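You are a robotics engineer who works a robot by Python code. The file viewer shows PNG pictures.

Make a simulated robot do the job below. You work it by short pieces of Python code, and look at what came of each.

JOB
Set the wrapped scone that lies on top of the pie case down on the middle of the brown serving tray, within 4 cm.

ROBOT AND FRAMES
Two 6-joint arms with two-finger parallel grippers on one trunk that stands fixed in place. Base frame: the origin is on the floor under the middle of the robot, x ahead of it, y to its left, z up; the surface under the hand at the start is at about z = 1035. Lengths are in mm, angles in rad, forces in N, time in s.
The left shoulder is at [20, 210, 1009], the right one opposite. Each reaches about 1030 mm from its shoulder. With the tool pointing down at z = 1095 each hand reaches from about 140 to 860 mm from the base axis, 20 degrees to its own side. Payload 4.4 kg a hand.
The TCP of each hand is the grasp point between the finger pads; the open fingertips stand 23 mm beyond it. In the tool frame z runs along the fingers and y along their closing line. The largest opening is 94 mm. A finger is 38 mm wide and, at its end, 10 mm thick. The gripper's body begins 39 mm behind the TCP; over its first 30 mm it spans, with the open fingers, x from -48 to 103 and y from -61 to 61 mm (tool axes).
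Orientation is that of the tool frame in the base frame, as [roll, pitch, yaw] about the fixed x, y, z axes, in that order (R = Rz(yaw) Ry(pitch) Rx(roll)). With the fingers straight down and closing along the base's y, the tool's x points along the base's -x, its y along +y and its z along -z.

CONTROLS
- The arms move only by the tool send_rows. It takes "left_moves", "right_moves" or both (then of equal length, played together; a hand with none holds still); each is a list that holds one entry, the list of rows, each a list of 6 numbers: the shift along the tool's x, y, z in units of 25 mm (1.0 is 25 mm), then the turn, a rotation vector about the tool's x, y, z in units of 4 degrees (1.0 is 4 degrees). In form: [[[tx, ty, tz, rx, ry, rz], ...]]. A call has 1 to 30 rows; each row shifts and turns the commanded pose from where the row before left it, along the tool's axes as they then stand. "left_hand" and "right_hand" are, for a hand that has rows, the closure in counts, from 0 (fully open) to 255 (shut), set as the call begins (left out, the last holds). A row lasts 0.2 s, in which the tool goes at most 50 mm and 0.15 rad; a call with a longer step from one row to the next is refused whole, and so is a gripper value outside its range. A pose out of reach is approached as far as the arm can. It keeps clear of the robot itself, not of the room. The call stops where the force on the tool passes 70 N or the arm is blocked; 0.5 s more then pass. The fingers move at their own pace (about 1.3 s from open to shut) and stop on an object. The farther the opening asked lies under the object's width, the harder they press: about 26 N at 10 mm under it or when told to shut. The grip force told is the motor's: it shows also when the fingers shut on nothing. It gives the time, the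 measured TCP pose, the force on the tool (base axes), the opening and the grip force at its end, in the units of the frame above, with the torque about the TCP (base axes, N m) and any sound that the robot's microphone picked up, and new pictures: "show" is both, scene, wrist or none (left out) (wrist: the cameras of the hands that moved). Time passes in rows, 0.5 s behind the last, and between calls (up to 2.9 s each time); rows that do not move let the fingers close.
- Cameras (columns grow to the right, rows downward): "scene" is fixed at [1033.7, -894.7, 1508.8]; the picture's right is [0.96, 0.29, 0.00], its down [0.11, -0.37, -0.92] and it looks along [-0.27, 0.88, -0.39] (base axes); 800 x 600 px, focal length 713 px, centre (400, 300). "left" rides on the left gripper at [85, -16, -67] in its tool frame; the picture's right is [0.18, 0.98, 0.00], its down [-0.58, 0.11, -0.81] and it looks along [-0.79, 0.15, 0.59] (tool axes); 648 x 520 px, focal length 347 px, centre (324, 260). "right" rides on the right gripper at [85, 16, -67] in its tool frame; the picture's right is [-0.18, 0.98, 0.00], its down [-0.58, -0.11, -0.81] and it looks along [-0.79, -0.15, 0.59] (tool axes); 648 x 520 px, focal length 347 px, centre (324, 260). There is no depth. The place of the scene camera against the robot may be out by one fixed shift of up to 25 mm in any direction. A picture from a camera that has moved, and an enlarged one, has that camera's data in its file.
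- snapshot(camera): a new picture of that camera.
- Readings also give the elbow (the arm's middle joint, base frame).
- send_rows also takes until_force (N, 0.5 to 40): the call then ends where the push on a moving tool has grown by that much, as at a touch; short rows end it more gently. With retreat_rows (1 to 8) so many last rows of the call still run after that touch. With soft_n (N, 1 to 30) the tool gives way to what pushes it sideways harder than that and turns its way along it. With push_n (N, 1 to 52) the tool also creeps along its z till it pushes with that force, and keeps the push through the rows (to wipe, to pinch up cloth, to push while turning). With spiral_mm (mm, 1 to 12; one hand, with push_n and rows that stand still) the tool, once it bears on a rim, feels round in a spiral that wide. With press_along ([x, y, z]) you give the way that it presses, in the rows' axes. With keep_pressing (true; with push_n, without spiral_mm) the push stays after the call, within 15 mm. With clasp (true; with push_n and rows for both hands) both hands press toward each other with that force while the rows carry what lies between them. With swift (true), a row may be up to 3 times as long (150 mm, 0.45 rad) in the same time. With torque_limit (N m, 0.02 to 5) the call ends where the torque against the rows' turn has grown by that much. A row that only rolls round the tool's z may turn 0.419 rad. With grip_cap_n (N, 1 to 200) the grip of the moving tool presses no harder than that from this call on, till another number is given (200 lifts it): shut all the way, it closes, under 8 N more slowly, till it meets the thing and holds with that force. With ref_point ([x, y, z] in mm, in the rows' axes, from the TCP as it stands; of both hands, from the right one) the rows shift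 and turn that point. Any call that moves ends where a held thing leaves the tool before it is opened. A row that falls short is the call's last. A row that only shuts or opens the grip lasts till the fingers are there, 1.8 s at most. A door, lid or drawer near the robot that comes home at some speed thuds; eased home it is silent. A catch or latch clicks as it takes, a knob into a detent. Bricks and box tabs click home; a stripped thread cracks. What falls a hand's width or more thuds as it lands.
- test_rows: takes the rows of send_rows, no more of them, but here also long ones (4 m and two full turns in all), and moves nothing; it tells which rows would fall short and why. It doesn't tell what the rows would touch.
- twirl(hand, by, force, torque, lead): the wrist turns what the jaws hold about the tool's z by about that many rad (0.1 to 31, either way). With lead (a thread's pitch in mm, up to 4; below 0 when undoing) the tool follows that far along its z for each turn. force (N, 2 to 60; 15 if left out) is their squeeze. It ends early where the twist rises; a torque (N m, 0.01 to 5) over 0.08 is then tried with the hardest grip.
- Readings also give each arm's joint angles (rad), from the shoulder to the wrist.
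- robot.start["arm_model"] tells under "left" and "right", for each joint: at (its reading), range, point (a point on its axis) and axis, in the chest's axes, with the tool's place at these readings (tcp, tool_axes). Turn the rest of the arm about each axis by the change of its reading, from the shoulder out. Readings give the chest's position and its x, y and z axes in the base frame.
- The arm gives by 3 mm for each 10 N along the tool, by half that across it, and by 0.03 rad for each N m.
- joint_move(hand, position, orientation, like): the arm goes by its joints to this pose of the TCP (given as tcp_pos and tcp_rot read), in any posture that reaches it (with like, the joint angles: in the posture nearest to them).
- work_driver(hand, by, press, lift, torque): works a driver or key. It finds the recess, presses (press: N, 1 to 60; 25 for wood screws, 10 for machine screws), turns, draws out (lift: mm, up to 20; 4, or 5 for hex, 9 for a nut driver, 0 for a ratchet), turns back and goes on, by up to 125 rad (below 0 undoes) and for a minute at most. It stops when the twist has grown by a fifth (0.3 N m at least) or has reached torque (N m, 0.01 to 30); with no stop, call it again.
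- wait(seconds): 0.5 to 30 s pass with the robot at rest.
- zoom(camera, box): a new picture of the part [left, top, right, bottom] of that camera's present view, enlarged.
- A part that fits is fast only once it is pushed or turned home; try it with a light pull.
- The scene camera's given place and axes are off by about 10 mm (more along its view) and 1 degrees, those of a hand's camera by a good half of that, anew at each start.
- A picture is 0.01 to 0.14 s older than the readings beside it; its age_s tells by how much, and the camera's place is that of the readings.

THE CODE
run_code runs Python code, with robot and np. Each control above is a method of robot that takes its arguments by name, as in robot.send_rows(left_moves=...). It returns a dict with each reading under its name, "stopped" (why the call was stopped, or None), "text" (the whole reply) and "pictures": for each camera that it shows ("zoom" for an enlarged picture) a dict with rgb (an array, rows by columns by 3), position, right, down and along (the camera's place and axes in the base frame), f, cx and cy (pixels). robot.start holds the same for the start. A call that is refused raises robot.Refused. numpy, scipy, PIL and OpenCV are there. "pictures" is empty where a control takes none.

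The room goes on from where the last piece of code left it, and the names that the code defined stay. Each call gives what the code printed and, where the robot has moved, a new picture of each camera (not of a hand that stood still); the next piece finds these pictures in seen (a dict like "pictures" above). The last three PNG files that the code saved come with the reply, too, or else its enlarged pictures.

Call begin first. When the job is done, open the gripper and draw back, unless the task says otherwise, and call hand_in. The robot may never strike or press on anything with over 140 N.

Request:
begin()

```text
The code runs in /workdir/runs/start0.
t: 0.0
left_tcp_pos: [502.3, 171.1, 1329.7]
left_tcp_rot: [-3.141, 0.002, 3.076]
left_force: [0.0, 0.5, 0.8]
left_torque: [0.04, 0.0, 0.02]
left_width: 93.9
left_finger_force: 0.1
left_joint angles: [-0.534, 0.223, 0.0, 1.491, -0.298, 1.607, 0.483]
left_elbow: [143.2, 293.3, 1455.4]
right_tcp_pos: [505.1, -309.3, 1362.7]
right_tcp_rot: [3.141, 0.0, 3.074]
right_force: [-0.1, 0.0, 0.0]
right_torque: [0.01, 0.02, -0.02]
right_width: 94.0
right_finger_force: 0.1
right_joint angles: [-0.316, 0.173, 0.0, 1.354, -0.335, 1.717, 0.349]
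right_elbow: [136.4, -328.7, 1447.3]
chest position: [-0.0, 0.7, 1008.2]
chest axes: [[1.0, 0.0, 0.0], [0.0, 1.0, 0.0], [0.0, 0.0, 1.0]]
at 0 s; pictures: scene, right, left
```

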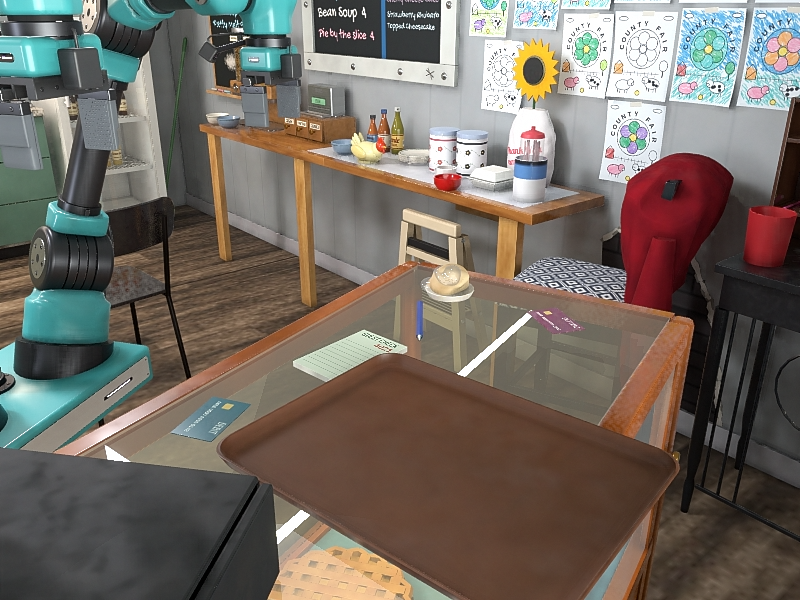

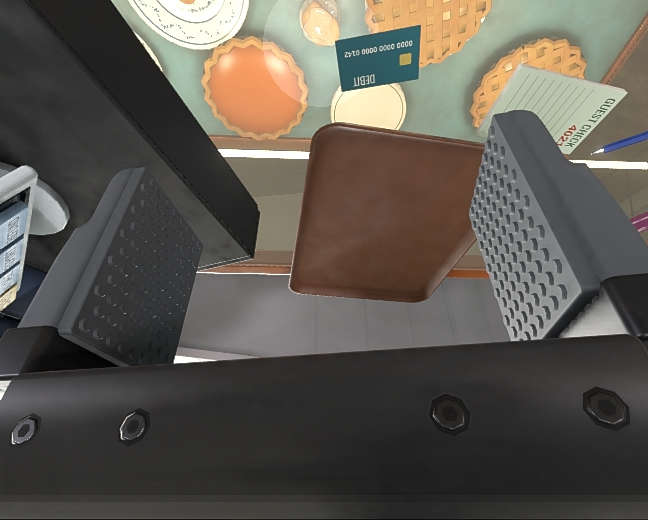

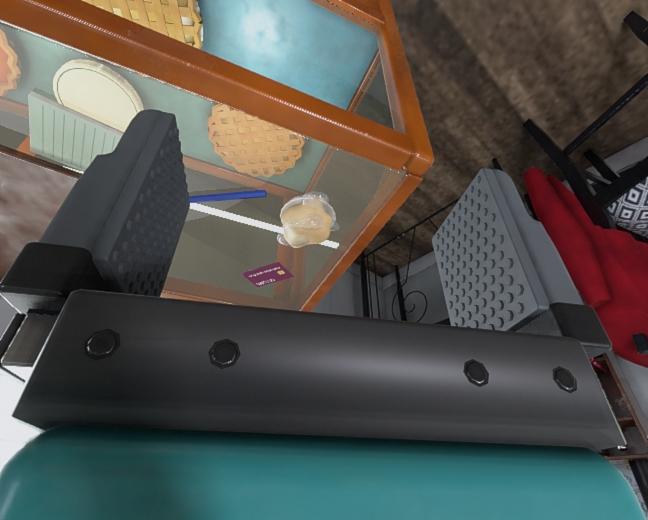

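```python
import numpy as np
from PIL import Image
print(robot.start.keys())
for k,p in robot.start['pictures'].items():
    print(k,{a:b for a,b in p.items() if a!='rgb'})
print(robot.start['arm_model'])
z1=robot.zoom('scene',[400,240,500,315])
z2=robot.zoom('left',[258,170,358,270])
z3=robot.zoom('scene',[200,300,700,600])
```

```text
dict_keys(['stopped', 'text', 't', 'left_tcp_pos', 'left_tcp_rot', 'left_force', 'left_torque', 'left_width', 'left_finger_force', 'left_joint angles', 'left_elbow', 'right_tcp_pos', 'right_tcp_rot', 'right_force', 'right_torque', 'right_width', 'right_finger_force', 'right_joint angles', 'right_elbow', 'chest position', 'chest axes', 'pictures', 'arm_model'])
scene {'position': array([1033.7, -894.7, 1508.8]), 'right': array([0.9578, 0.2874, 0.    ]), 'down': array([ 0.1111, -0.3704, -0.9222]), 'along': array([-0.265 ,  0.8833, -0.3867]), 'f': 712.9, 'cx': 400.0, 'cy': 300.0, 'age_s': 0.1}
right {'position': array([ 421.9, -287.1, 1430.1]), 'right': array([2.485e-01, 9.686e-01, 2.000e-04]), 'down': array([ 0.5726, -0.147 ,  0.8066]), 'along': array([ 0.7813, -0.2004, -0.5912]), 'f': 347.2, 'cx': 324.0, 'cy': 260.0, 'age_s': 0.026}
left {'position': array([ 416.7,  161.5, 1396.6]), 'right': array([-0.1201,  0.9928, -0.0022]), 'down': array([0.587 , 0.0728, 0.8063]), 'along': array([ 0.8006,  0.0955, -0.5915]), 'f': 347.2, 'cx': 324.0, 'cy': 260.0, 'age_s': 0.054}
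{'left': {'at': [-0.53337, 0.2241, 0.0, 1.48999, -0.29915, 1.6071, 0.48346], 'range': [[-2.25147, 2.25147], [-1.46608, 2.05949], [0.0, 0.0], [0.03491, 2.56563], [-2.86234, 2.86234], [-2.00713, 2.00713], [-3.00197, 3.00197]], 'point': [[20.0, 148.4, -167.7], [20.0, 209.6, 0.0], [46.8, 241.6, 133.9], [143.9, 294.1, 444.8], [250.0, 243.4, 488.5], [501.5, 172.3, 498.1], [501.6, 172.2, 428.1]], 'axis': [[0.0, 0.3429, 0.9394], [0.5084, 0.8089, -0.2953], [0.0, 0.0, 0.0], [0.5084, 0.8089, -0.2953], [-0.8523, 0.5216, -0.0384], [0.522, 0.8529, -0.0009], [-0.0014, 0.0019, 1.0]], 'slides': [False, False, False, False, False, False, False], 'tcp': [501.7, 171.9, 321.1], 'tool_axes': [[-0.9978, 0.0658, -0.0015], [0.0658, 0.9978, -0.0018], [0.0014, -0.0019, -1.0]]}, 'right': {'at': [-0.31643, 0.17331, 0.0, 1.35472, -0.33545, 1.71758, 0.34994], 'range': [[-2.25147, 2.25147], [-1.46608, 2.05949], [0.0, 0.0], [0.03491, 2.56563], [-2.86234, 2.86234], [-2.00713, 2.00713], [-3.00197, 3.00197]], 'point': [[20.0, -148.4, -167.7], [20.0, -209.6, 0.0], [43.0, -249.9, 132.4], [135.0, -329.8, 438.9], [245.9, -311.4, 494.6], [504.9, -309.4, 531.6], [504.9, -309.4, 461.6]], 'axis': [[0.0, 0.3429, -0.9394], [-0.3111, 0.8927, 0.3259], [0.0, 0.0, 0.0], [-0.3111, 0.8927, 0.3259], [0.9495, 0.2774, 0.1467], [-0.2804, 0.9599, 0.0003], [0.0004, 0.0004, -1.0]], 'slides': [False, False, False, False, False, False, False], 'tcp': [504.9, -309.3, 354.6], 'tool_axes': [[-0.9979, 0.0656, -0.0004], [0.0656, 0.9978, 0.0004], [0.0004, 0.0004, -1.0]]}}
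Traceback (most recent call last):
  File "code1", line 8, in <module>
    z1=robot.zoom('scene',[400,240,500,315])
TypeError: Robot.__getattr__.<locals>.call() takes 0 positional arguments but 2 were given
at 0 s; pictures: none, as the robot has not moved
```

```python
z1=robot.zoom(camera='scene',box=[400,240,500,315])
z2=robot.zoom(camera='left',box=[258,170,358,270])
z3=robot.zoom(camera='scene',box=[200,300,700,600])
for z in (z1,z2,z3):
    print({a:(b if a!='rgb' else b.shape) for a,b in z['pictures']['zoom'].items()})
```

```text
{'position': array([1033.7, -894.7, 1508.8]), 'right': array([0.9578, 0.2874, 0.    ]), 'down': array([ 0.1111, -0.3704, -0.9222]), 'along': array([-0.265 ,  0.8833, -0.3867]), 'f': 5703.2, 'cx': 0.0, 'cy': 480.0, 'age_s': 0.1, 'rgb': (600, 800, 3)}
{'position': array([ 416.7,  161.5, 1396.6]), 'right': array([-0.1201,  0.9928, -0.0022]), 'down': array([0.587 , 0.0728, 0.8063]), 'along': array([ 0.8006,  0.0955, -0.5915]), 'f': 1805.5, 'cx': 407.2, 'cy': 468.0, 'age_s': 0.054, 'rgb': (520, 648, 3)}
{'position': array([1033.7, -894.7, 1508.8]), 'right': array([0.9578, 0.2874, 0.    ]), 'down': array([ 0.1111, -0.3704, -0.9222]), 'along': array([-0.265 ,  0.8833, -0.3867]), 'f': 1140.6, 'cx': 320.0, 'cy': 120.0, 'age_s': 0.1, 'rgb': (600, 800, 3)}
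at 0 s; pictures: 002_zoom.png, 003_zoom.png, 004_zoom.png
```

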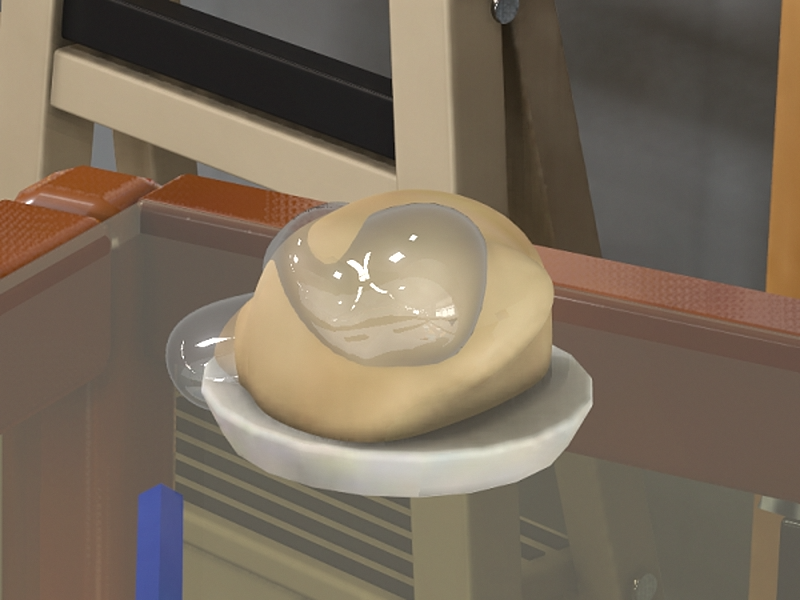

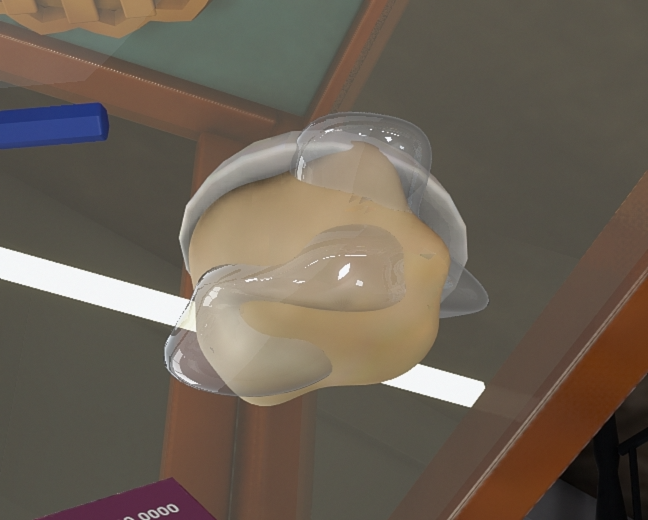

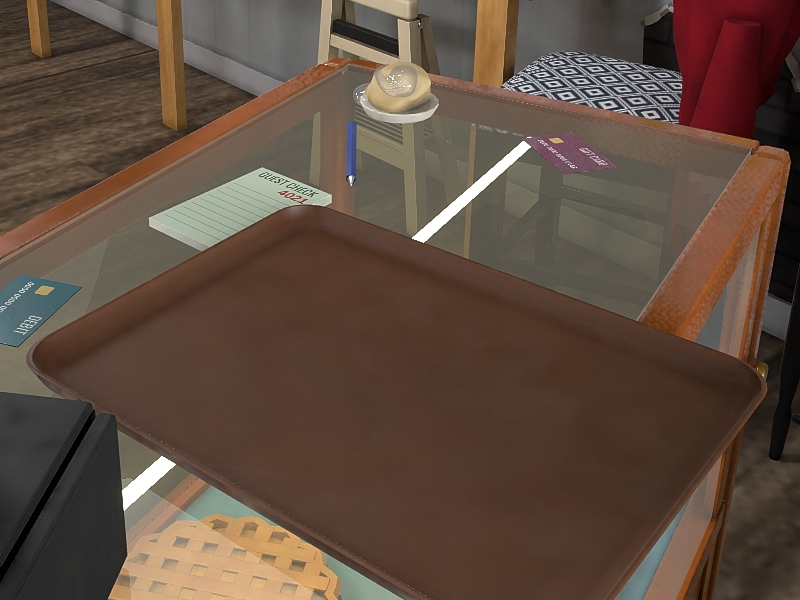

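```python
def ray(p,u,v):
    d=np.array(p['along'])+np.array(p['right'])*(u-p['cx'])/p['f']+np.array(p['down'])*(v-p['cy'])/p['f']
    return np.array(p['position'],float),d/np.linalg.norm(d)
def onz(p,u,v,z):
    o,d=ray(p,u,v); return o+d*(z-o[2])/d[2]
def tri(*rs):
    A=np.zeros((3,3));b=np.zeros(3)
    for o,d in rs:
        M=np.eye(3)-np.outer(d,d);A+=M;b+=M@o
    x=np.linalg.solve(A,b)
    return x,[round(float(np.linalg.norm(np.cross(x-o,d))),1) for o,d in rs]
def proj(p,X):
    d=np.array(X)-p['position'];z=d@p['along']
    return np.array([p['cx']+p['f']*(d@p['right'])/z,p['cy']+p['f']*(d@p['down'])/z])
np.set_printoptions(precision=1,suppress=True)
P0=robot.start['pictures'];S=P0['scene'];L=P0['left'];R=P0['right']
print('scone',tri(ray(S,449,281),ray(L,307,220)))
print('pen end',tri(ray(S,420,302),ray(L,265,194)))
print('gift card',tri(ray(S,557,321),ray(L,268,274)))
print('debit',tri(ray(S,211,419),ray(R,378,58)))
print('pen tip',tri(ray(S,420,341),ray(R,592,153)))
for uv in [(385,352),(212,447),(685,456)]:
    print(uv,onz(S,*uv,1050))
for uv in [(313,122),(288,293),(425,303)]:
    print(uv,onz(R,*uv,1050))
z1=robot.zoom(camera='right',box=[250,0,410,128])
z2=robot.zoom(camera='right',box=[260,100,520,320])
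```

```text
scone (array([ 785.9,  185.3, 1070. ]), [12.3, 12.3])
pen end (array([ 753.7,  125.1, 1055.4]), [9.6, 9.6])
gift card (array([ 970.8,  126.4, 1044.7]), [13.5, 13.5])
debit (array([ 604.1, -268.5, 1047.8]), [8.3, 8.3])
pen tip (array([ 792.4,   -9.7, 1051.5]), [9.9, 9.9])
(385, 352) [ 753.7  -35.4 1050. ]
(212, 447) [ 640.3 -313.2 1050. ]
(685, 456) [1144.6 -179.7 1050. ]
(313, 122) [ 649.4 -359.1 1050. ]
(288, 293) [1020.2 -519.6 1050. ]
(425, 303) [1137.2 -238.2 1050. ]
at 0 s; pictures: 005_zoom.png, 006_zoom.png
```

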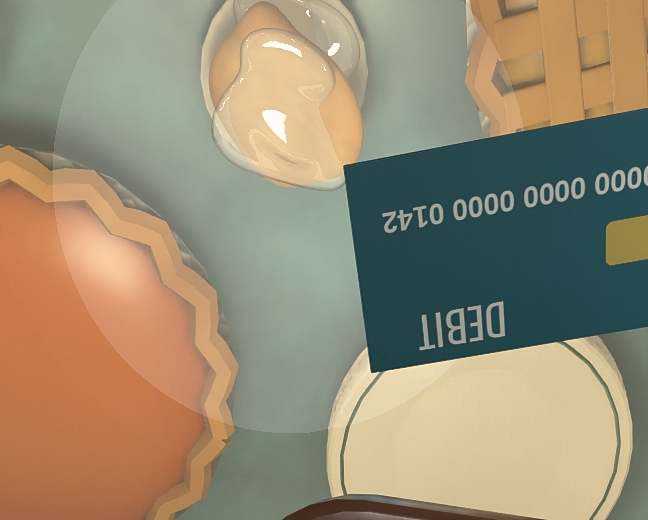

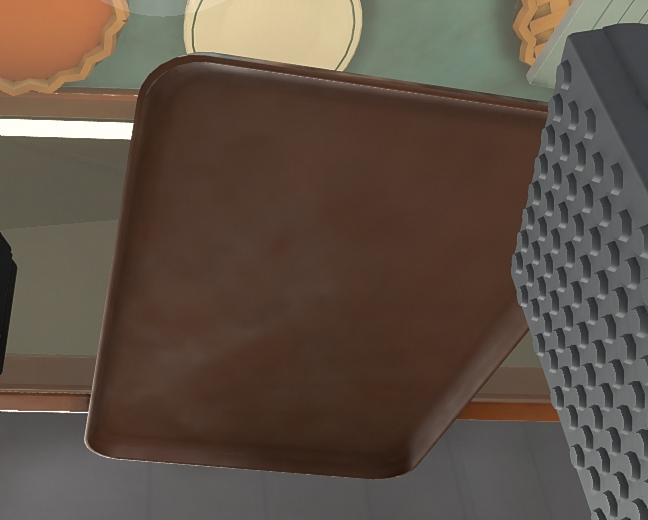

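```python
from scipy.spatial.transform import Rotation as Rot
state={'last':robot.start}
def pose(h,r=None):
    r=r or state['last']
    return np.array(r[h+'_tcp_pos'],float),Rot.from_euler('xyz',r[h+'_tcp_rot']).as_matrix()
def mkrows(p0,R0,p1,R1,step=25,ang=0.1,n=None):
    rv=Rot.from_matrix(R0.T@R1).as_rotvec()
    if n is None: n=max(1,int(np.ceil(max(np.linalg.norm(p1-p0)/step,np.linalg.norm(rv)/ang))))
    rows=[];Rc=R0.copy();dR=Rot.from_rotvec(rv/n).as_matrix()
    for i in range(n):
        t=Rc.T@((p1-p0)/n)
        rows.append([*map(float,t/25),*map(float,np.degrees(rv/n)/4)])
        Rc=Rc@dR
    return rows
def brief(r,h):
    print('t',r['t'],'stopped',r['stopped'],'|',h,'pos',r[h+'_tcp_pos'],'rot',r[h+'_tcp_rot'],'F',r[h+'_force'],'w',r[h+'_width'],'ff',r[h+'_finger_force'],'q',r[h+'_joint angles'],'elbow',r[h+'_elbow'])
def go(h,p1,R1=None,step=25,ang=0.1,**kw):
    p0,R0=pose(h)
    if R1 is None:R1=R0
    rows=mkrows(p0,R0,np.array(p1,float),R1,step,ang)
    for i in range(0,len(rows),30):
        r=robot.send_rows(**{h+'_moves':[rows[i:i+30]]},**kw)
        state['last']={**state['last'],**r}
        if r['stopped']:break
    brief(state['last'],h)
    return r
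def test(h,p1,R1=None):
    p0,R0=pose(h)
    if R1 is None:R1=R0
    rows=mkrows(p0,R0,np.array(p1,float),R1,45,0.14)
    r=robot.test_rows(**{h+'_moves':[rows]})
    print(r['text'])
def Rt(az,tilt,flip=False):
    # fingers lean by tilt (deg) from straight down toward azimuth az (deg); flip: camera on the far/top side
    a=np.radians(az);t=np.radians(tilt)
    z=np.array([np.sin(t)*np.cos(a),np.sin(t)*np.sin(a),-np.cos(t)])
    y=np.array([-np.sin(a),np.cos(a),0])*(-1 if flip else 1)
    return np.stack([np.cross(y,z),y,z],1)
r=go('left',[620,175,1260],Rt(0,0),show='wrist');La=r['pictures']['left']
print(r['text'])
r=go('left',[730,175,1200],Rt(0,0),show='wrist');Lb=r['pictures']['left']
Image.fromarray(La['rgb']).save('La.png')
```

```text
t 1.7 stopped None | left pos [619.6, 176.3, 1260.0] rot [-3.138, 0.0, 3.141] F [-0.1, 1.1, 0.1] w 93.9 ff 0.1 q [-0.396, 0.466, 0.0, 1.295, -0.319, 1.522, 0.435] elbow [246.9, 256.3, 1416.5]
t: 1.7
left_tcp_pos: [619.6, 176.3, 1260.0]
left_tcp_rot: [-3.138, 0.0, 3.141]
left_force: [-0.1, 1.1, 0.1]
left_torque: [-0.06, 0.01, -0.01]
left_width: 93.9
left_finger_force: 0.1
left_joint angles: [-0.396, 0.466, 0.0, 1.295, -0.319, 1.522, 0.435]
left_elbow: [246.9, 256.3, 1416.5]
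right_tcp_pos: [505.1, -309.3, 1362.7]
right_tcp_rot: [3.141, 0.0, 3.074]
right_force: [-1.1, -0.2, 0.8]
right_torque: [-0.02, 0.0, 0.01]
right_width: 94.0
right_finger_force: 0.0
right_joint angles: [-0.316, 0.173, 0.0, 1.354, -0.335, 1.717, 0.351]
right_elbow: [136.4, -328.7, 1447.3]
left joints allow a turn about the tool's z of: [3.316, -2.443]
chest position: [-0.0, 0.7, 1008.2]
chest axes: [[1.0, 0.0, 0.0], [0.0, 1.0, 0.0], [0.0, 0.0, 1.0]]
t 3.4 stopped None | left pos [730.4, 175.8, 1198.8] rot [-3.137, -0.002, 3.141] F [0.5, -0.2, -0.1] w 93.9 ff 0.0 q [-0.311, 0.75, 0.0, 0.935, -0.33, 1.567, 0.332] elbow [351.9, 216.4, 1339.2]
at 3 s; pictures: scene, left, La.png
```

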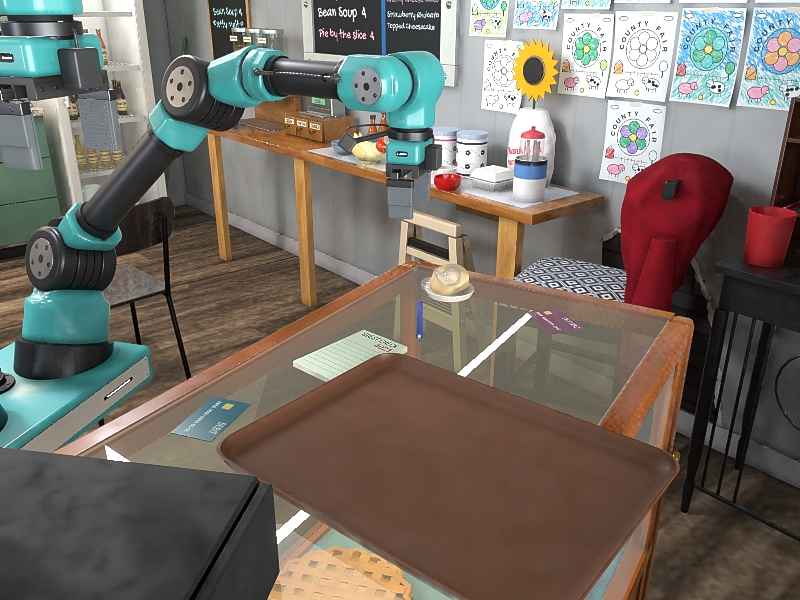

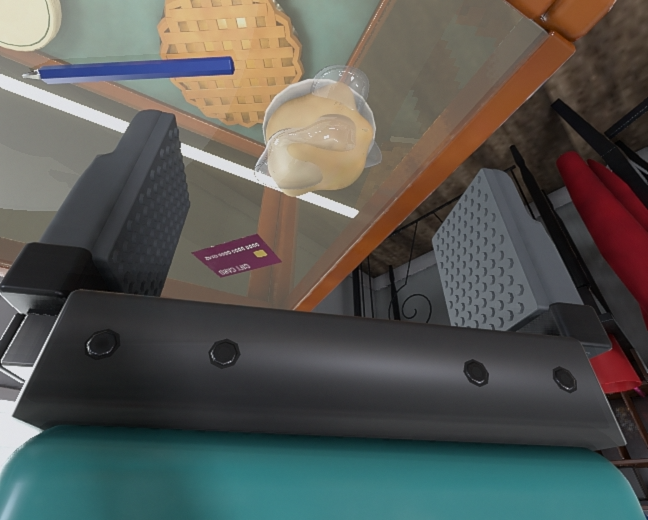

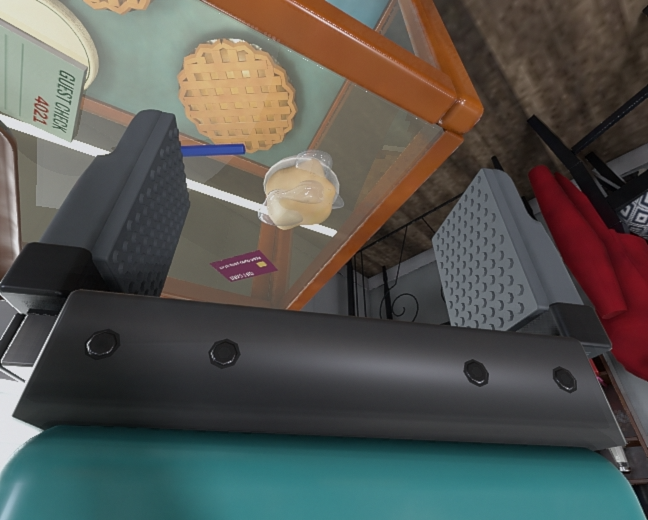

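```python
print('pen end',tri(ray(L,266,193.5),ray(La,244.5,149),ray(Lb,234,65)))
print('gift chip',tri(ray(L,281,272),ray(La,266,266.5),ray(Lb,260,253.5)))
print('gift corner',tri(ray(L,278,261),ray(La,259,249.5),ray(Lb,257,234)))
print('scone',tri(ray(L,307,220),ray(La,302,192),ray(Lb,319,137)))
z=robot.zoom(camera='left',box=[235,55,405,205]);Zb=z['pictures']['zoom']
print(Zb['rgb'].shape,Zb['f'],Zb['cx'],Zb['cy'])
z=robot.zoom(camera='scene',box=[340,120,500,240]);Zs=z['pictures']['zoom']
print(proj(Zs,pose('left')[0]),proj(Zs,pose('left')[0]+[0,-47,-23]))
```

```text
pen end (array([ 759.2,  121.4, 1035.8]), [0.7, 0.1, 0.6])
gift chip (array([ 930.5,  148.9, 1053.2]), [3.6, 4.7, 2.1])
gift corner (array([ 958.9,  138.9, 1006. ]), [1.2, 0.7, 0.5])
scone (array([ 789.6,  182.4, 1051.8]), [1.5, 1.3, 0.2])
(520, 648, 3) 1203.7 337.9 710.7
[353.4 451. ] [311.7 561.5]
at 3 s; pictures: 010_zoom.png, 011_zoom.png
```

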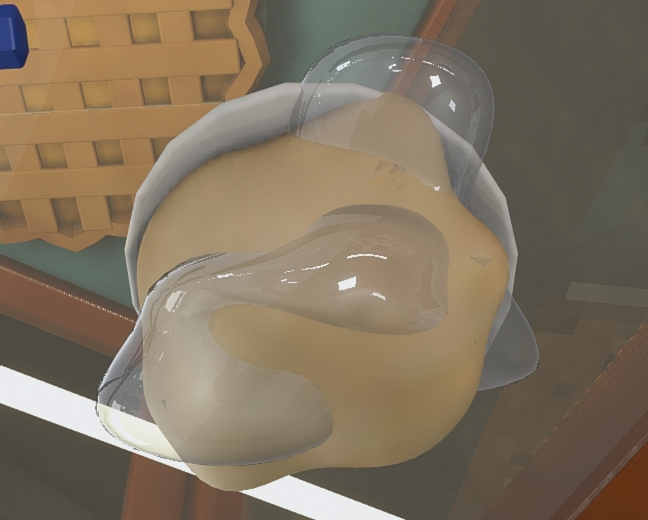

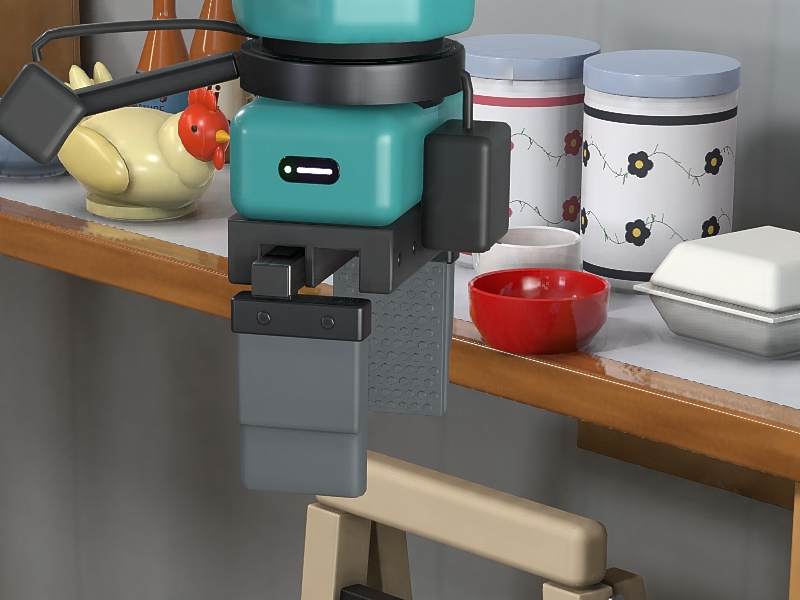

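```python
test('left',[750,230,1200],Rt(-70,0))
r=go('left',[750,230,1200],Rt(-70,0),show='wrist');Lc=r['pictures']['left']
c=proj(Lc,[790,182,1052]);print(c)
z=robot.zoom(camera='left',box=[int(c[0]-85),int(c[1]-70),int(c[0]+85),int(c[1]+70)]);Zc=z['pictures']['zoom']
```

```text
every row is in reach
t 6.4 stopped None | left pos [749.6, 229.4, 1201.1] rot [3.14, 0.0, 1.922] F [-0.8, 0.5, 0.1] w 93.9 ff 0.1 q [-0.239, 0.798, 0.0, 0.794, -0.342, 1.632, -0.99] elbow [374.2, 230.1, 1318.6]
[339.2 136.2]
at 6 s; pictures: scene, left, 014_zoom.png
```

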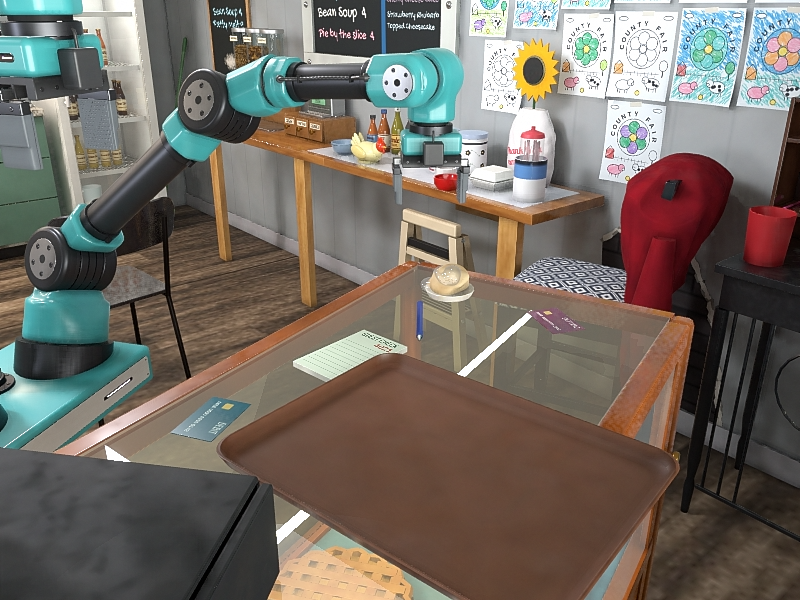

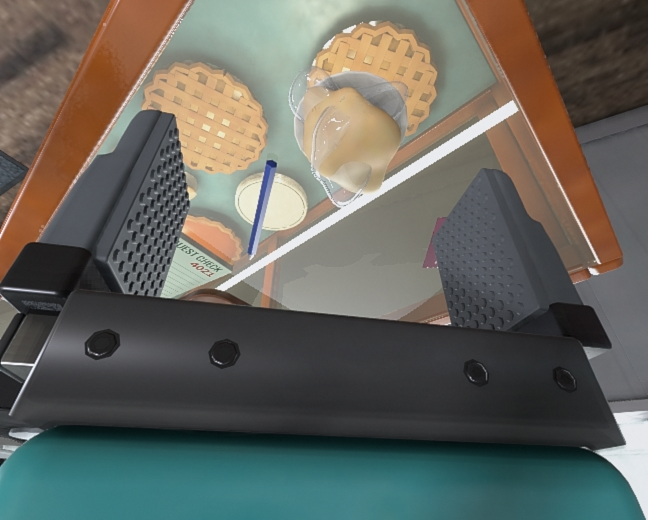

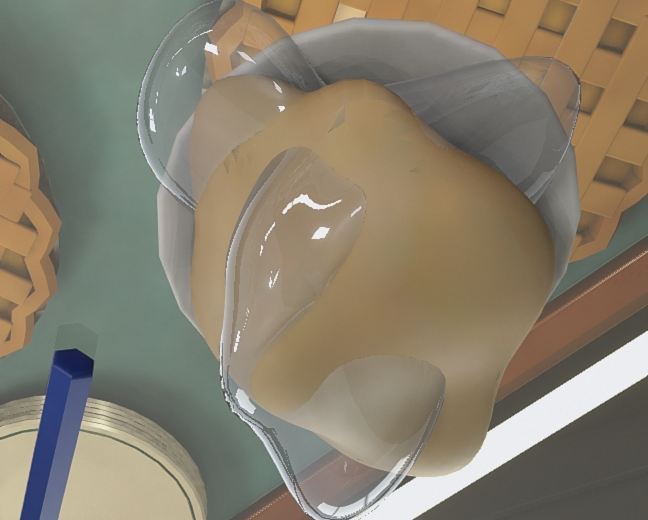

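```python
from scipy.optimize import least_squares
print('f1',tri(ray(Zb,485,260),ray(Zc,336,120)))
print('f2',tri(ray(Zb,390,170),ray(Zc,232,160)))
print('wrap tip',tri(ray(Zb,538,365),ray(Zc,575,72)))
print('pen end',tri(ray(L,266,193.5),ray(La,244.5,149),ray(Lb,234,65),ray(Lc,272,163)))
rimb=[(126,250),(138,192),(168,146),(220,103),(285,83),(350,86),(490,170),(512,220),(517,275),(133,310)]
rimc=[(159,255),(157,192),(172,140),(300,33),(372,19),(435,24),(495,48),(570,150),(579,210),(570,260),(178,315)]
def res(x):
    return [np.linalg.norm(onz(p,u,v,x[2])[:2]-x[:2])-x[3] for p,pts in((Zb,rimb),(Zc,rimc)) for u,v in pts]
s=least_squares(res,[790,182,1045,40]);print(s.x,np.array(res(s.x)))
for tilt in (20,30,40):
    for az in (27,):
        print(tilt,az);test('right',[790,182,1065],Rt(az,tilt,True))
    print('tray');test('right',[885,-275,1070],Rt(-4,tilt,True))
```

```text
f1 (array([ 772.8,  211.1, 1061.6]), [0.7, 0.7])
f2 (array([ 764.2,  190.9, 1051.4]), [0.7, 0.7])
wrap tip (array([ 806.7,  233.5, 1046.9]), [2.3, 2.3])
pen end (array([ 762.5,  120.8, 1031.7]), [0.8, 0.3, 1.3, 0.9])
[ 798.4  183.7 1038.4   42.1] [-0.7 -0.2  0.1  0.9  1.   0.5  0.6  0.4  0.3 -0.4 -0.7 -0.7 -0.4 -0.9
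 -0.7 -0.3 -0.  -0.4  0.2  0.7  0.6]
20 27
right hand would fall short: row 17, 18, 19 (row 17: joint 6 at its end (1 is at the shoulder); short by 9.0 mm and 0.035 rad; no clear posture reaches the last pose from here; it does with the tool turned by [0.122, -0.227, 0.0] rad about the base axes)
tray
every row is in reach
30 27
right hand would fall short: row 17, 18, 19 (row 17: joint 6 at its end (1 is at the shoulder); short by 12.0 mm and 0.052 rad; no clear posture reaches the last pose from here; it does with the tool turned by [0.227, -0.087, 0.087] rad about the base axes)
tray
every row is in reach
40 27
right hand would fall short: row 17, 18, 19 (row 17: joint 6 at its end (1 is at the shoulder); short by 19.0 mm and 0.087 rad; another posture of the arm reaches the last pose)
tray
every row is in reach
at 6 s; pictures: scene
```

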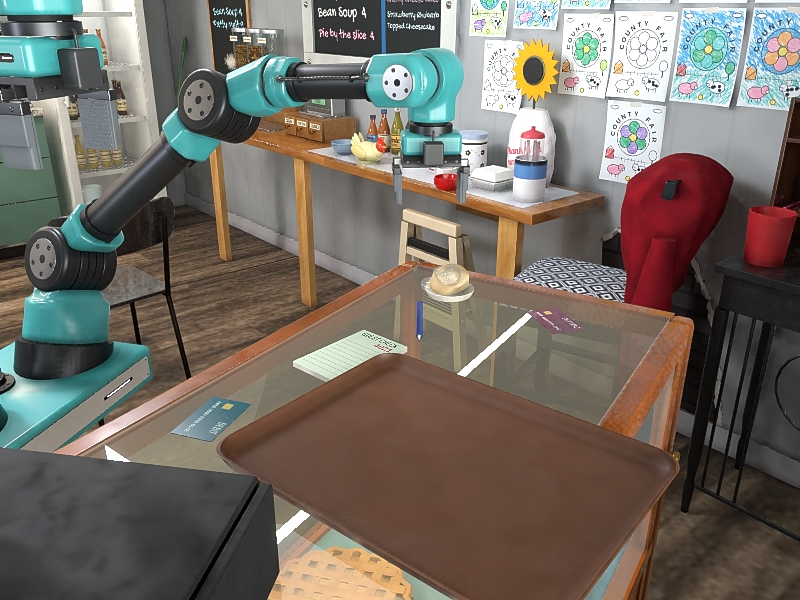

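```python
AM=robot.start['arm_model'];CH=np.array(robot.start['chest position'])
def fk(h,q):
    m=AM[h];T=np.eye(4);pts=[]
    for i in range(7):
        a=np.array(m['axis'][i],float);p=np.array(m['point'][i],float)
        pts.append((T@np.r_[p,1])[:3]+CH)
        if np.linalg.norm(a)<.5:continue
        Rr=Rot.from_rotvec(a/np.linalg.norm(a)*(q[i]-m['at'][i])).as_matrix()
        M=np.eye(4);M[:3,:3]=Rr;M[:3,3]=p-Rr@p;T=T@M
    return (T@np.r_[m['tcp'],1])[:3]+CH,T[:3,:3]@np.array(m['tool_axes']).T,pts
def ik(h,p,Rm,q0):
    idx=[0,1,3,4,5,6]
    def f(x):
        q=np.zeros(7);q[idx]=x;a,b,_=fk(h,q)
        return np.r_[a-p,300*Rot.from_matrix(b.T@Rm).as_rotvec()]
    s=least_squares(f,np.array(q0)[idx]);q=np.zeros(7);q[idx]=s.x
    return q,np.linalg.norm(s.fun)
print(fk('left',state['last']['left_joint angles'])[0],pose('left')[0])
np.set_printoptions(precision=2,suppress=True)
for tilt in (20,25,30,35,40):
    for az in (10,27,45):
        q,e=ik('right',np.array([797,184,1062]),Rt(az,tilt,True),[0.4,1,0,0.6,-0.3,1,-2.8]);print('S',tilt,az,q,round(e,1),fk('right',q)[2][3])
    for az in (-20,-4,15):
        q,e=ik('right',np.array([885,-275,1066]),Rt(az,tilt,True),[0.,1,0,0.6,-0.3,1,-2.8]);print('T',tilt,az,q,round(e,1),fk('right',q)[2][3])
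```

```text
[ 749.9  229.3 1201.2] [ 749.6  229.4 1201.1]
S 20 10 [-0.62  1.28  0.    0.54 -0.45  1.23 -2.62] 0.0 [ 393.85    9.31 1189.66]
S 20 27 [-0.6   1.26  0.    0.55 -0.35  1.2  -2.96] 0.0 [ 396.41   -0.69 1196.  ]
S 20 45 [-0.59  1.29  0.    0.44 -0.23  1.26 -3.33] 0.0 [ 403.78   -0.89 1180.69]
T 20 -20 [-0.12  1.07  0.    0.6  -0.52  1.21 -2.61] 0.0 [ 447.23 -225.65 1201.86]
T 20 -4 [-0.1   1.06  0.    0.6  -0.42  1.18 -2.93] 0.0 [ 444.73 -234.3  1206.36]
T 20 15 [-0.08  1.08  0.    0.5  -0.28  1.24 -3.33] 0.0 [ 450.84 -237.38 1192.25]
S 25 10 [-0.62  1.19  0.    0.76 -0.53  1.04 -2.53] 0.0 [ 385.02   -9.03 1225.26]
S 25 27 [-0.6   1.17  0.    0.75 -0.39  1.   -2.9 ] 0.0 [ 387.89  -19.73 1229.95]
S 25 45 [-0.58  1.19  0.    0.67 -0.22  1.06 -3.31] 0.0 [ 395.8   -23.46 1219.59]
T 25 -20 [-0.12  0.99  0.    0.8  -0.61  1.04 -2.52] 0.0 [ 431.21 -238.37 1232.58]
T 25 -4 [-0.1   0.98  0.    0.79 -0.47  1.   -2.86] 0.0 [ 428.31 -247.7  1236.42]
T 25 15 [-0.08  1.    0.    0.7  -0.28  1.05 -3.31] 0.0 [ 433.41 -253.6  1225.91]
S 30 10 [-0.62  1.13  0.    0.91 -0.64  0.89 -2.43] 0.0 [ 378.25  -22.16 1247.13]
S 30 27 [-0.6   1.12  0.    0.9  -0.45  0.83 -2.84] 0.0 [ 381.08  -33.73 1251.6 ]
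S 30 45 [-0.58  1.13  0.    0.8  -0.21  0.89 -3.31] 0.0 [ 389.76  -38.78 1241.95]
T 30 -20 [-0.12  0.94  0.    0.95 -0.71  0.89 -2.41] 0.0 [ 418.94 -247.82 1252.41]
T 30 -4 [-0.1   0.92  0.    0.94 -0.53  0.83 -2.79] 0.0 [ 415.41 -257.68 1256.35]
T 30 15 [-0.07  0.94  0.    0.83 -0.27  0.89 -3.3 ] 0.0 [ 420.47 -264.77 1246.56]
S 35 10 [-0.62  1.09  0.    1.04 -0.77  0.76 -2.3 ] 0.0 [ 373.25  -33.7  1262.8 ]
S 35 27 [-0.6   1.07  0.    1.03 -0.53  0.68 -2.75] 0.0 [ 375.62  -45.69 1267.44]
S 35 45 [-0.57  1.09  0.    0.91 -0.2   0.74 -3.31] 0.0 [ 384.83  -51.08 1257.79]
T 35 -20 [-0.11  0.9   0.    1.07 -0.85  0.77 -2.27] 0.0 [ 408.91 -256.52 1266.63]
T 35 -4 [-0.09  0.88  0.    1.06 -0.63  0.68 -2.7 ] 0.0 [ 404.6  -266.5  1271.01]
T 35 15 [-0.07  0.9   0.    0.94 -0.27  0.74 -3.3 ] 0.0 [ 409.87 -273.71 1261.39]
S 40 10 [-0.61  1.06  0.    1.16 -0.95  0.65 -2.12] 0.0 [ 370.34  -45.06 1274.14]
S 40 27 [-0.59  1.04  0.    1.14 -0.66  0.53 -2.63] 0.0 [ 371.71  -57.06 1279.4 ]
S 40 45 [-0.56  1.06  0.    1.   -0.19  0.6  -3.32] 0.0 [ 380.88  -61.28 1269.5 ]
T 40 -20 [-0.1   0.87  0.    1.18 -1.03  0.66 -2.1 ] 0.0 [ 400.76 -265.66 1276.72]
T 40 -4 [-0.08  0.84  0.    1.17 -0.77  0.54 -2.57] 0.0 [ 395.43 -275.48 1281.93]
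T 40 15 [-0.06  0.86  0.    1.02 -0.26  0.6  -3.3 ] 0.0 [ 401.14 -281.17 1272.44]
at 6 s; pictures: none, as the robot has not moved
```

```python
np.set_printoptions(precision=1,suppress=True)
print('register',tri(ray(S,272,484),ray(R,259,210)),tri(ray(S,272,484),ray(R,255,257)))
test('left',[690,440,1200],Rt(-75,20))
r=go('left',[690,440,1200],Rt(-75,20))
r=go('right',[560,-220,1380],Rt(-5,10),show='wrist');Ra=r['pictures']['right']
Image.fromarray(Ra['rgb']).save('Ra.png')
test('right',[600,-220,1380],Rt(85,0))
```

```text
register (array([ 753.1, -441.6, 1100.4]), [27.7, 27.7]) (array([ 787.5, -472.3, 1139.6]), [11.6, 11.6])
every row is in reach
t 8.7 stopped None | left pos [689.9, 438.1, 1203.0] rot [3.141, 0.347, 1.835] F [-1.0, -0.1, 0.4] w 93.9 ff 0.0 q [0.115, 0.609, 0.0, 0.864, -0.005, 1.578, -1.438] elbow [320.7, 364.4, 1334.6]
t 10.2 stopped None | right pos [560.0, -218.9, 1379.2] rot [-3.139, 0.176, 3.06] F [0.0, -0.8, -0.3] w 94.0 ff 0.1 q [-0.463, 0.279, 0.0, 1.271, -0.405, 1.593, 0.506] elbow [171.3, -291.2, 1446.4]
every row is in reach
at 10 s; pictures: scene, right, left, Ra.png
```

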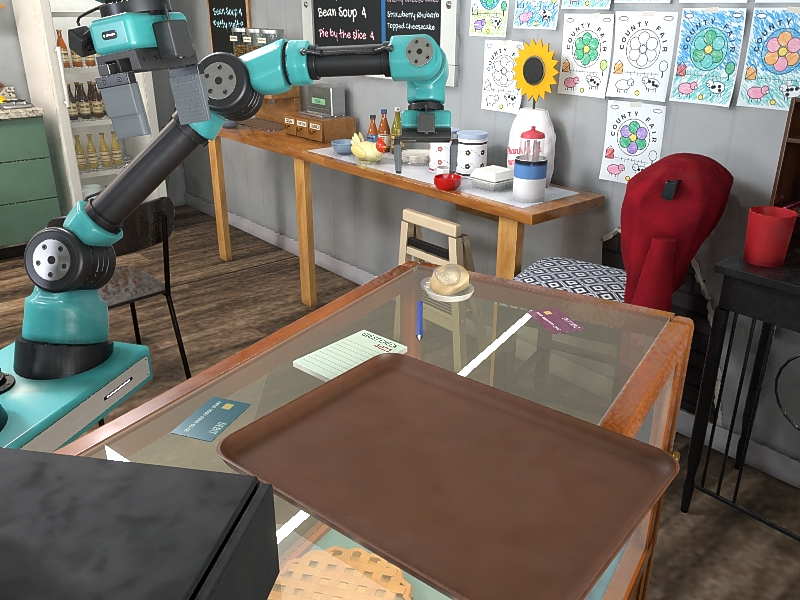

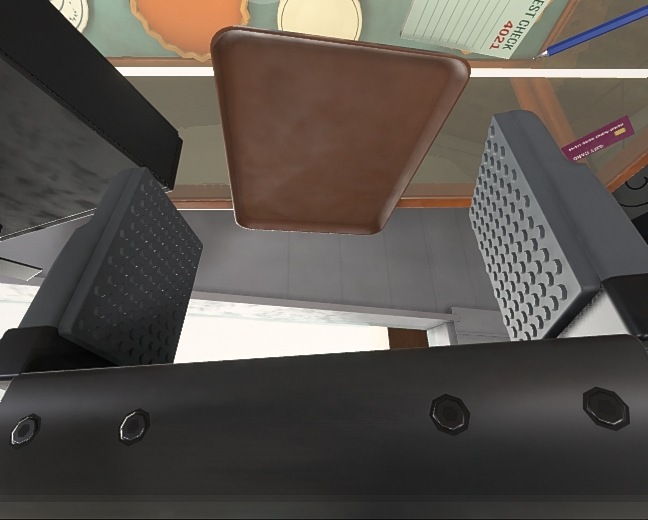

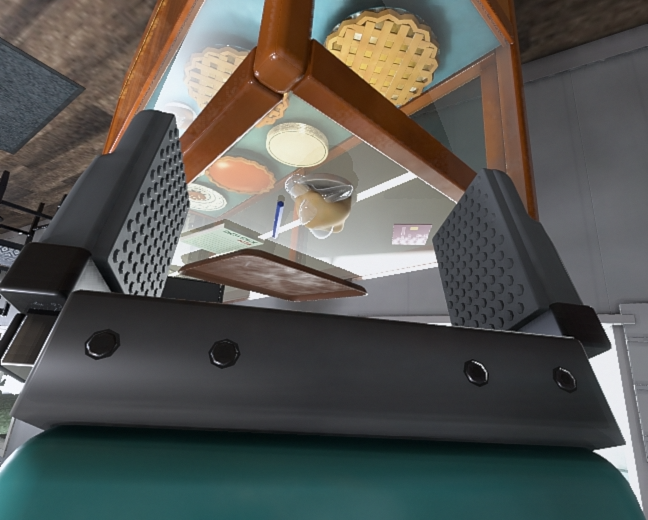

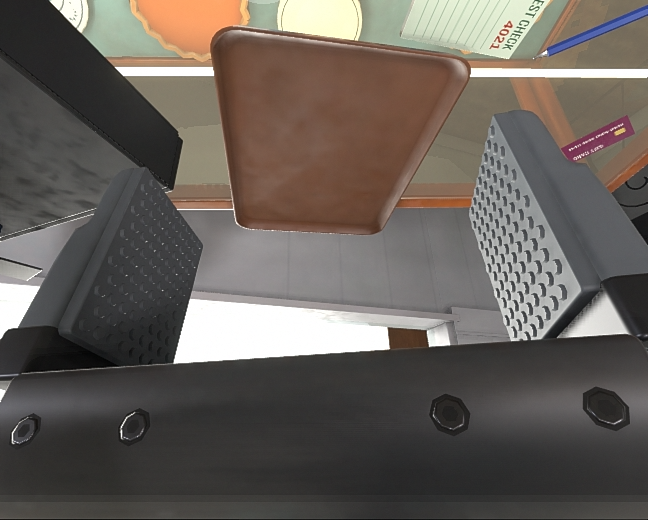

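```python
Ld=seen['left']
r=go('right',[620,-220,1380],Rt(85,0),ang=0.13)
test('right',[800,-260,1360],Rt(-10,35,True))
r=go('right',[700,-240,1370],Rt(-15,15,True),ang=0.13)
r=go('right',[800,-260,1360],Rt(-10,38,True),show='wrist');Rb=r['pictures']['right']
```

```text
t 13.2 stopped None | right pos [619.9, -220.6, 1381.2] rot [3.138, 0.005, -1.662] F [-0.5, -0.4, -0.3] w 94.0 ff 0.0 q [-0.393, 0.532, 0.0, 0.833, -0.335, 1.897, -1.175] elbow [274.3, -243.2, 1403.8]
every row is in reach
t 15.8 stopped None | right pos [700.9, -239.8, 1370.6] rot [3.139, -0.268, -0.254] F [0.5, -0.2, 0.2] w 94.0 ff 0.1 q [-0.351, 0.627, 0.0, 0.728, -0.48, 1.66, -2.656] elbow [309.0, -230.1, 1376.2]
t 17.3 stopped None | right pos [799.2, -260.2, 1358.8] rot [-3.139, -0.658, -0.186] F [-0.6, -0.4, -0.2] w 94.0 ff 0.0 q [-0.288, 0.695, 0.0, 0.716, -0.602, 1.21, -2.723] elbow [337.9, -235.5, 1355.1]
at 17 s; pictures: scene, right
```

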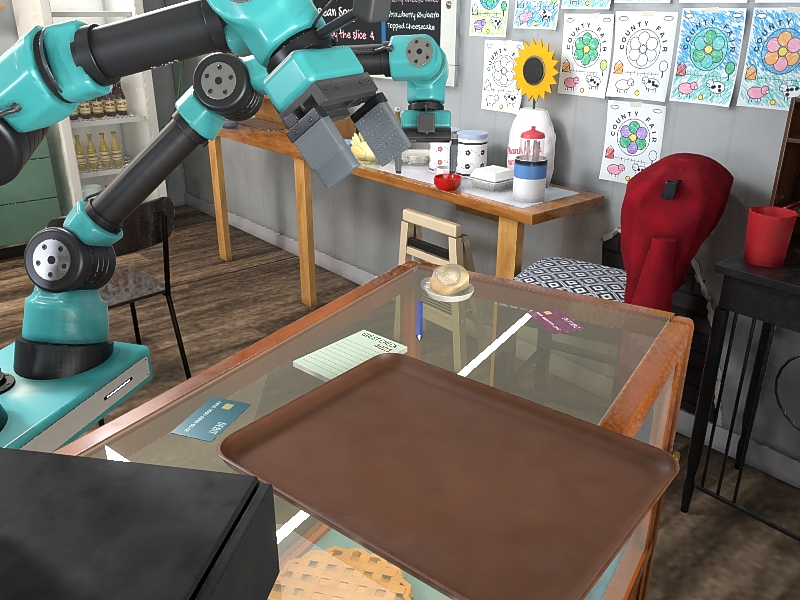

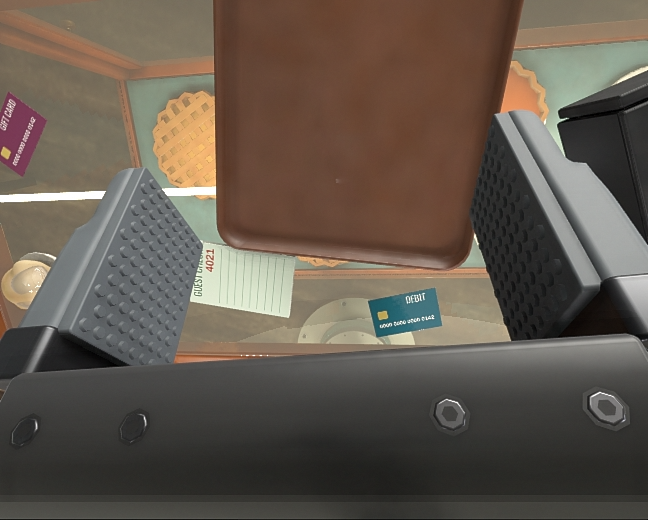

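```python
test('right',[860,-270,1400],Rt(-10,58,True))
r=go('right',[860,-270,1400],Rt(-10,58,True),show='wrist');Rc=r['pictures']['right']
print('debit chip',tri(ray(R,406,60),ray(Rb,382.5,314.5)))
print('gift chip',tri(ray(Ra,620,132),ray(Rb,6,153)))
```

```text
every row is in reach
t 18.5 stopped None | right pos [860.6, -269.7, 1400.3] rot [3.13, -1.012, -0.162] F [0.0, 0.6, -0.1] w 94.0 ff 0.0 q [-0.265, 0.789, 0.0, 0.559, -0.726, 0.92, -2.726] elbow [367.2, -225.6, 1323.5]
debit chip (array([ 618.1, -242.8, 1024.1]), [0.8, 0.8])
gift chip (array([ 984.4,  170.5, 1020.5]), [6.3, 6.3])
at 18 s; pictures: scene, right
```

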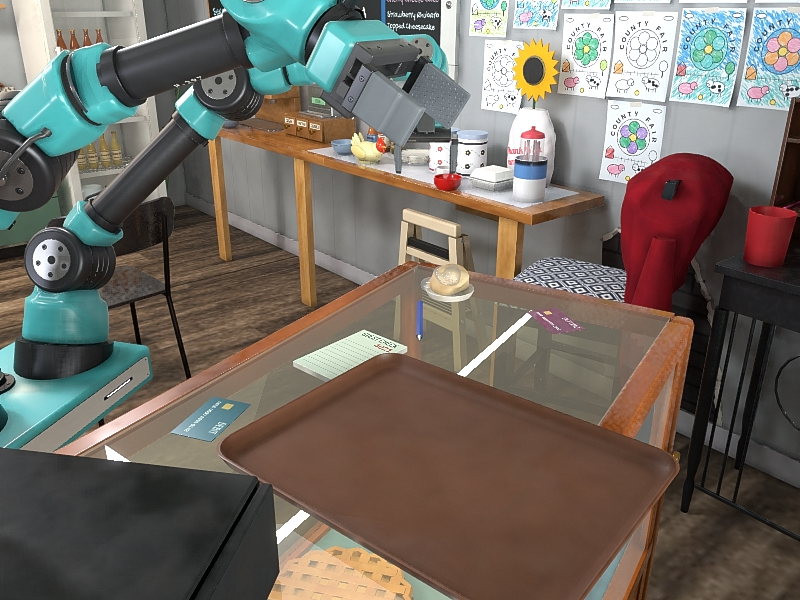

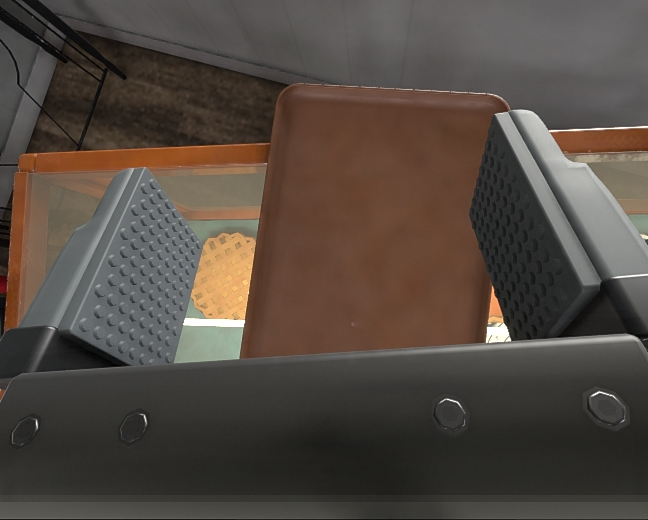

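```python
E={'near':[(Ra,260,29.5),(Ra,340,39),(Ra,430,51),(Rb,260,252.5),(Rb,340,260),(Rb,430,268.5),(R,360,125),(R,460,139)],
'far':[(Ra,260,231),(Ra,360,234.5),(Rc,320,84),(Rc,400,88.5),(Rc,470,92.5),(R,310,295),(R,400,302)],
'left':[(Ra,455,102),(Ra,420,165),(Ra,392,212),(Rb,214,20),(Rb,215,120),(Rb,216,210),(Rc,272,130),(Rc,258,230),(Rc,242,345),(R,450,270)],
'right':[(Ra,214,75),(Ra,224,150),(Ra,232,200),(Rb,520,15),(Rb,502,95),(Rc,487,335),(Rc,491,290),(R,306,175),(R,293,260)]}
def res(x):
    cx,cy,z,a,hl,hw=x;ex=np.array([np.cos(a),np.sin(a)]);ey=np.array([-ex[1],ex[0]]);o=[]
    for k,pts in E.items():
        for p,u,v in pts:
            d=onz(p,u,v,z)[:2]-[cx,cy]
            o.append({'near':d@ex+hl,'far':d@ex-hl,'left':d@ey-hw,'right':d@ey+hw}[k])
    return o
s=least_squares(res,[890,-280,1050,-0.35,225,170],loss='soft_l1');print(s.x,np.degrees(s.x[3]),np.array(res(s.x)))
TR=s.x.copy()
print('speck',tri(ray(Rb,338,181),ray(Rc,352.5,324.5)))
for p in (Ra,Rb,Rc,S):print(proj(p,[TR[0],TR[1],1033]))
```

```text
[ 905.9 -294.  1038.5   -0.4  210.2  160.2] -23.366643743159354 [ -1.1  -2.   -1.6  -0.9   0.5   1.8   2.7   2.    0.9  -5.3  -0.1  -0.9
  -1.6   4.7   3.9 -11.6 -10.9 -14.   -0.    0.6   1.1   4.1   2.9   1.4
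 -10.1  -4.4  -6.4  -6.    0.2   1.6   3.3   4.8   0.5  -0.4]
speck (array([ 810.5, -247.7, 1132.8]), [3.0, 3.0])
[328.5 166.4]
[354.7  79.6]
[373.6 238.7]
[447.9 492.5]
at 18 s; pictures: none, as the robot has not moved
```

```python
Rg=Rt(22,27,True)
G=np.array([797,184,1066.])
print(Rg[:,2])
test('right',G-130*Rg[:,2],Rg)
r=go('right',[770,-80,1300],Rt(5,35,True))
r=go('right',G-130*Rg[:,2],Rg,show='wrist');Rd=r['pictures']['right']
test('right',G,Rg)
z=robot.zoom(camera='left',box=[270,160,370,250]);Zd=z['pictures']['zoom']
```

```text
[ 0.4  0.2 -0.9]
every row is in reach
t 20.9 stopped None | right pos [770.5, -79.8, 1300.3] rot [-3.133, -0.617, 0.083] F [-0.4, 0.1, -0.3] w 94.0 ff 0.2 q [-0.469, 0.658, 0.0, 1.061, -0.574, 1.021, -2.663] elbow [305.7, -190.9, 1381.2]
t 23.5 stopped None | right pos [740.2, 161.5, 1181.8] rot [3.136, -0.47, 0.388] F [0.5, -0.8, 0.1] w 94.0 ff 0.1 q [-0.674, 0.939, 0.0, 0.955, -0.454, 1.038, -2.742] elbow [333.5, -59.3, 1326.3]
every row is in reach
at 23 s; pictures: scene, right, 040_zoom.png
```

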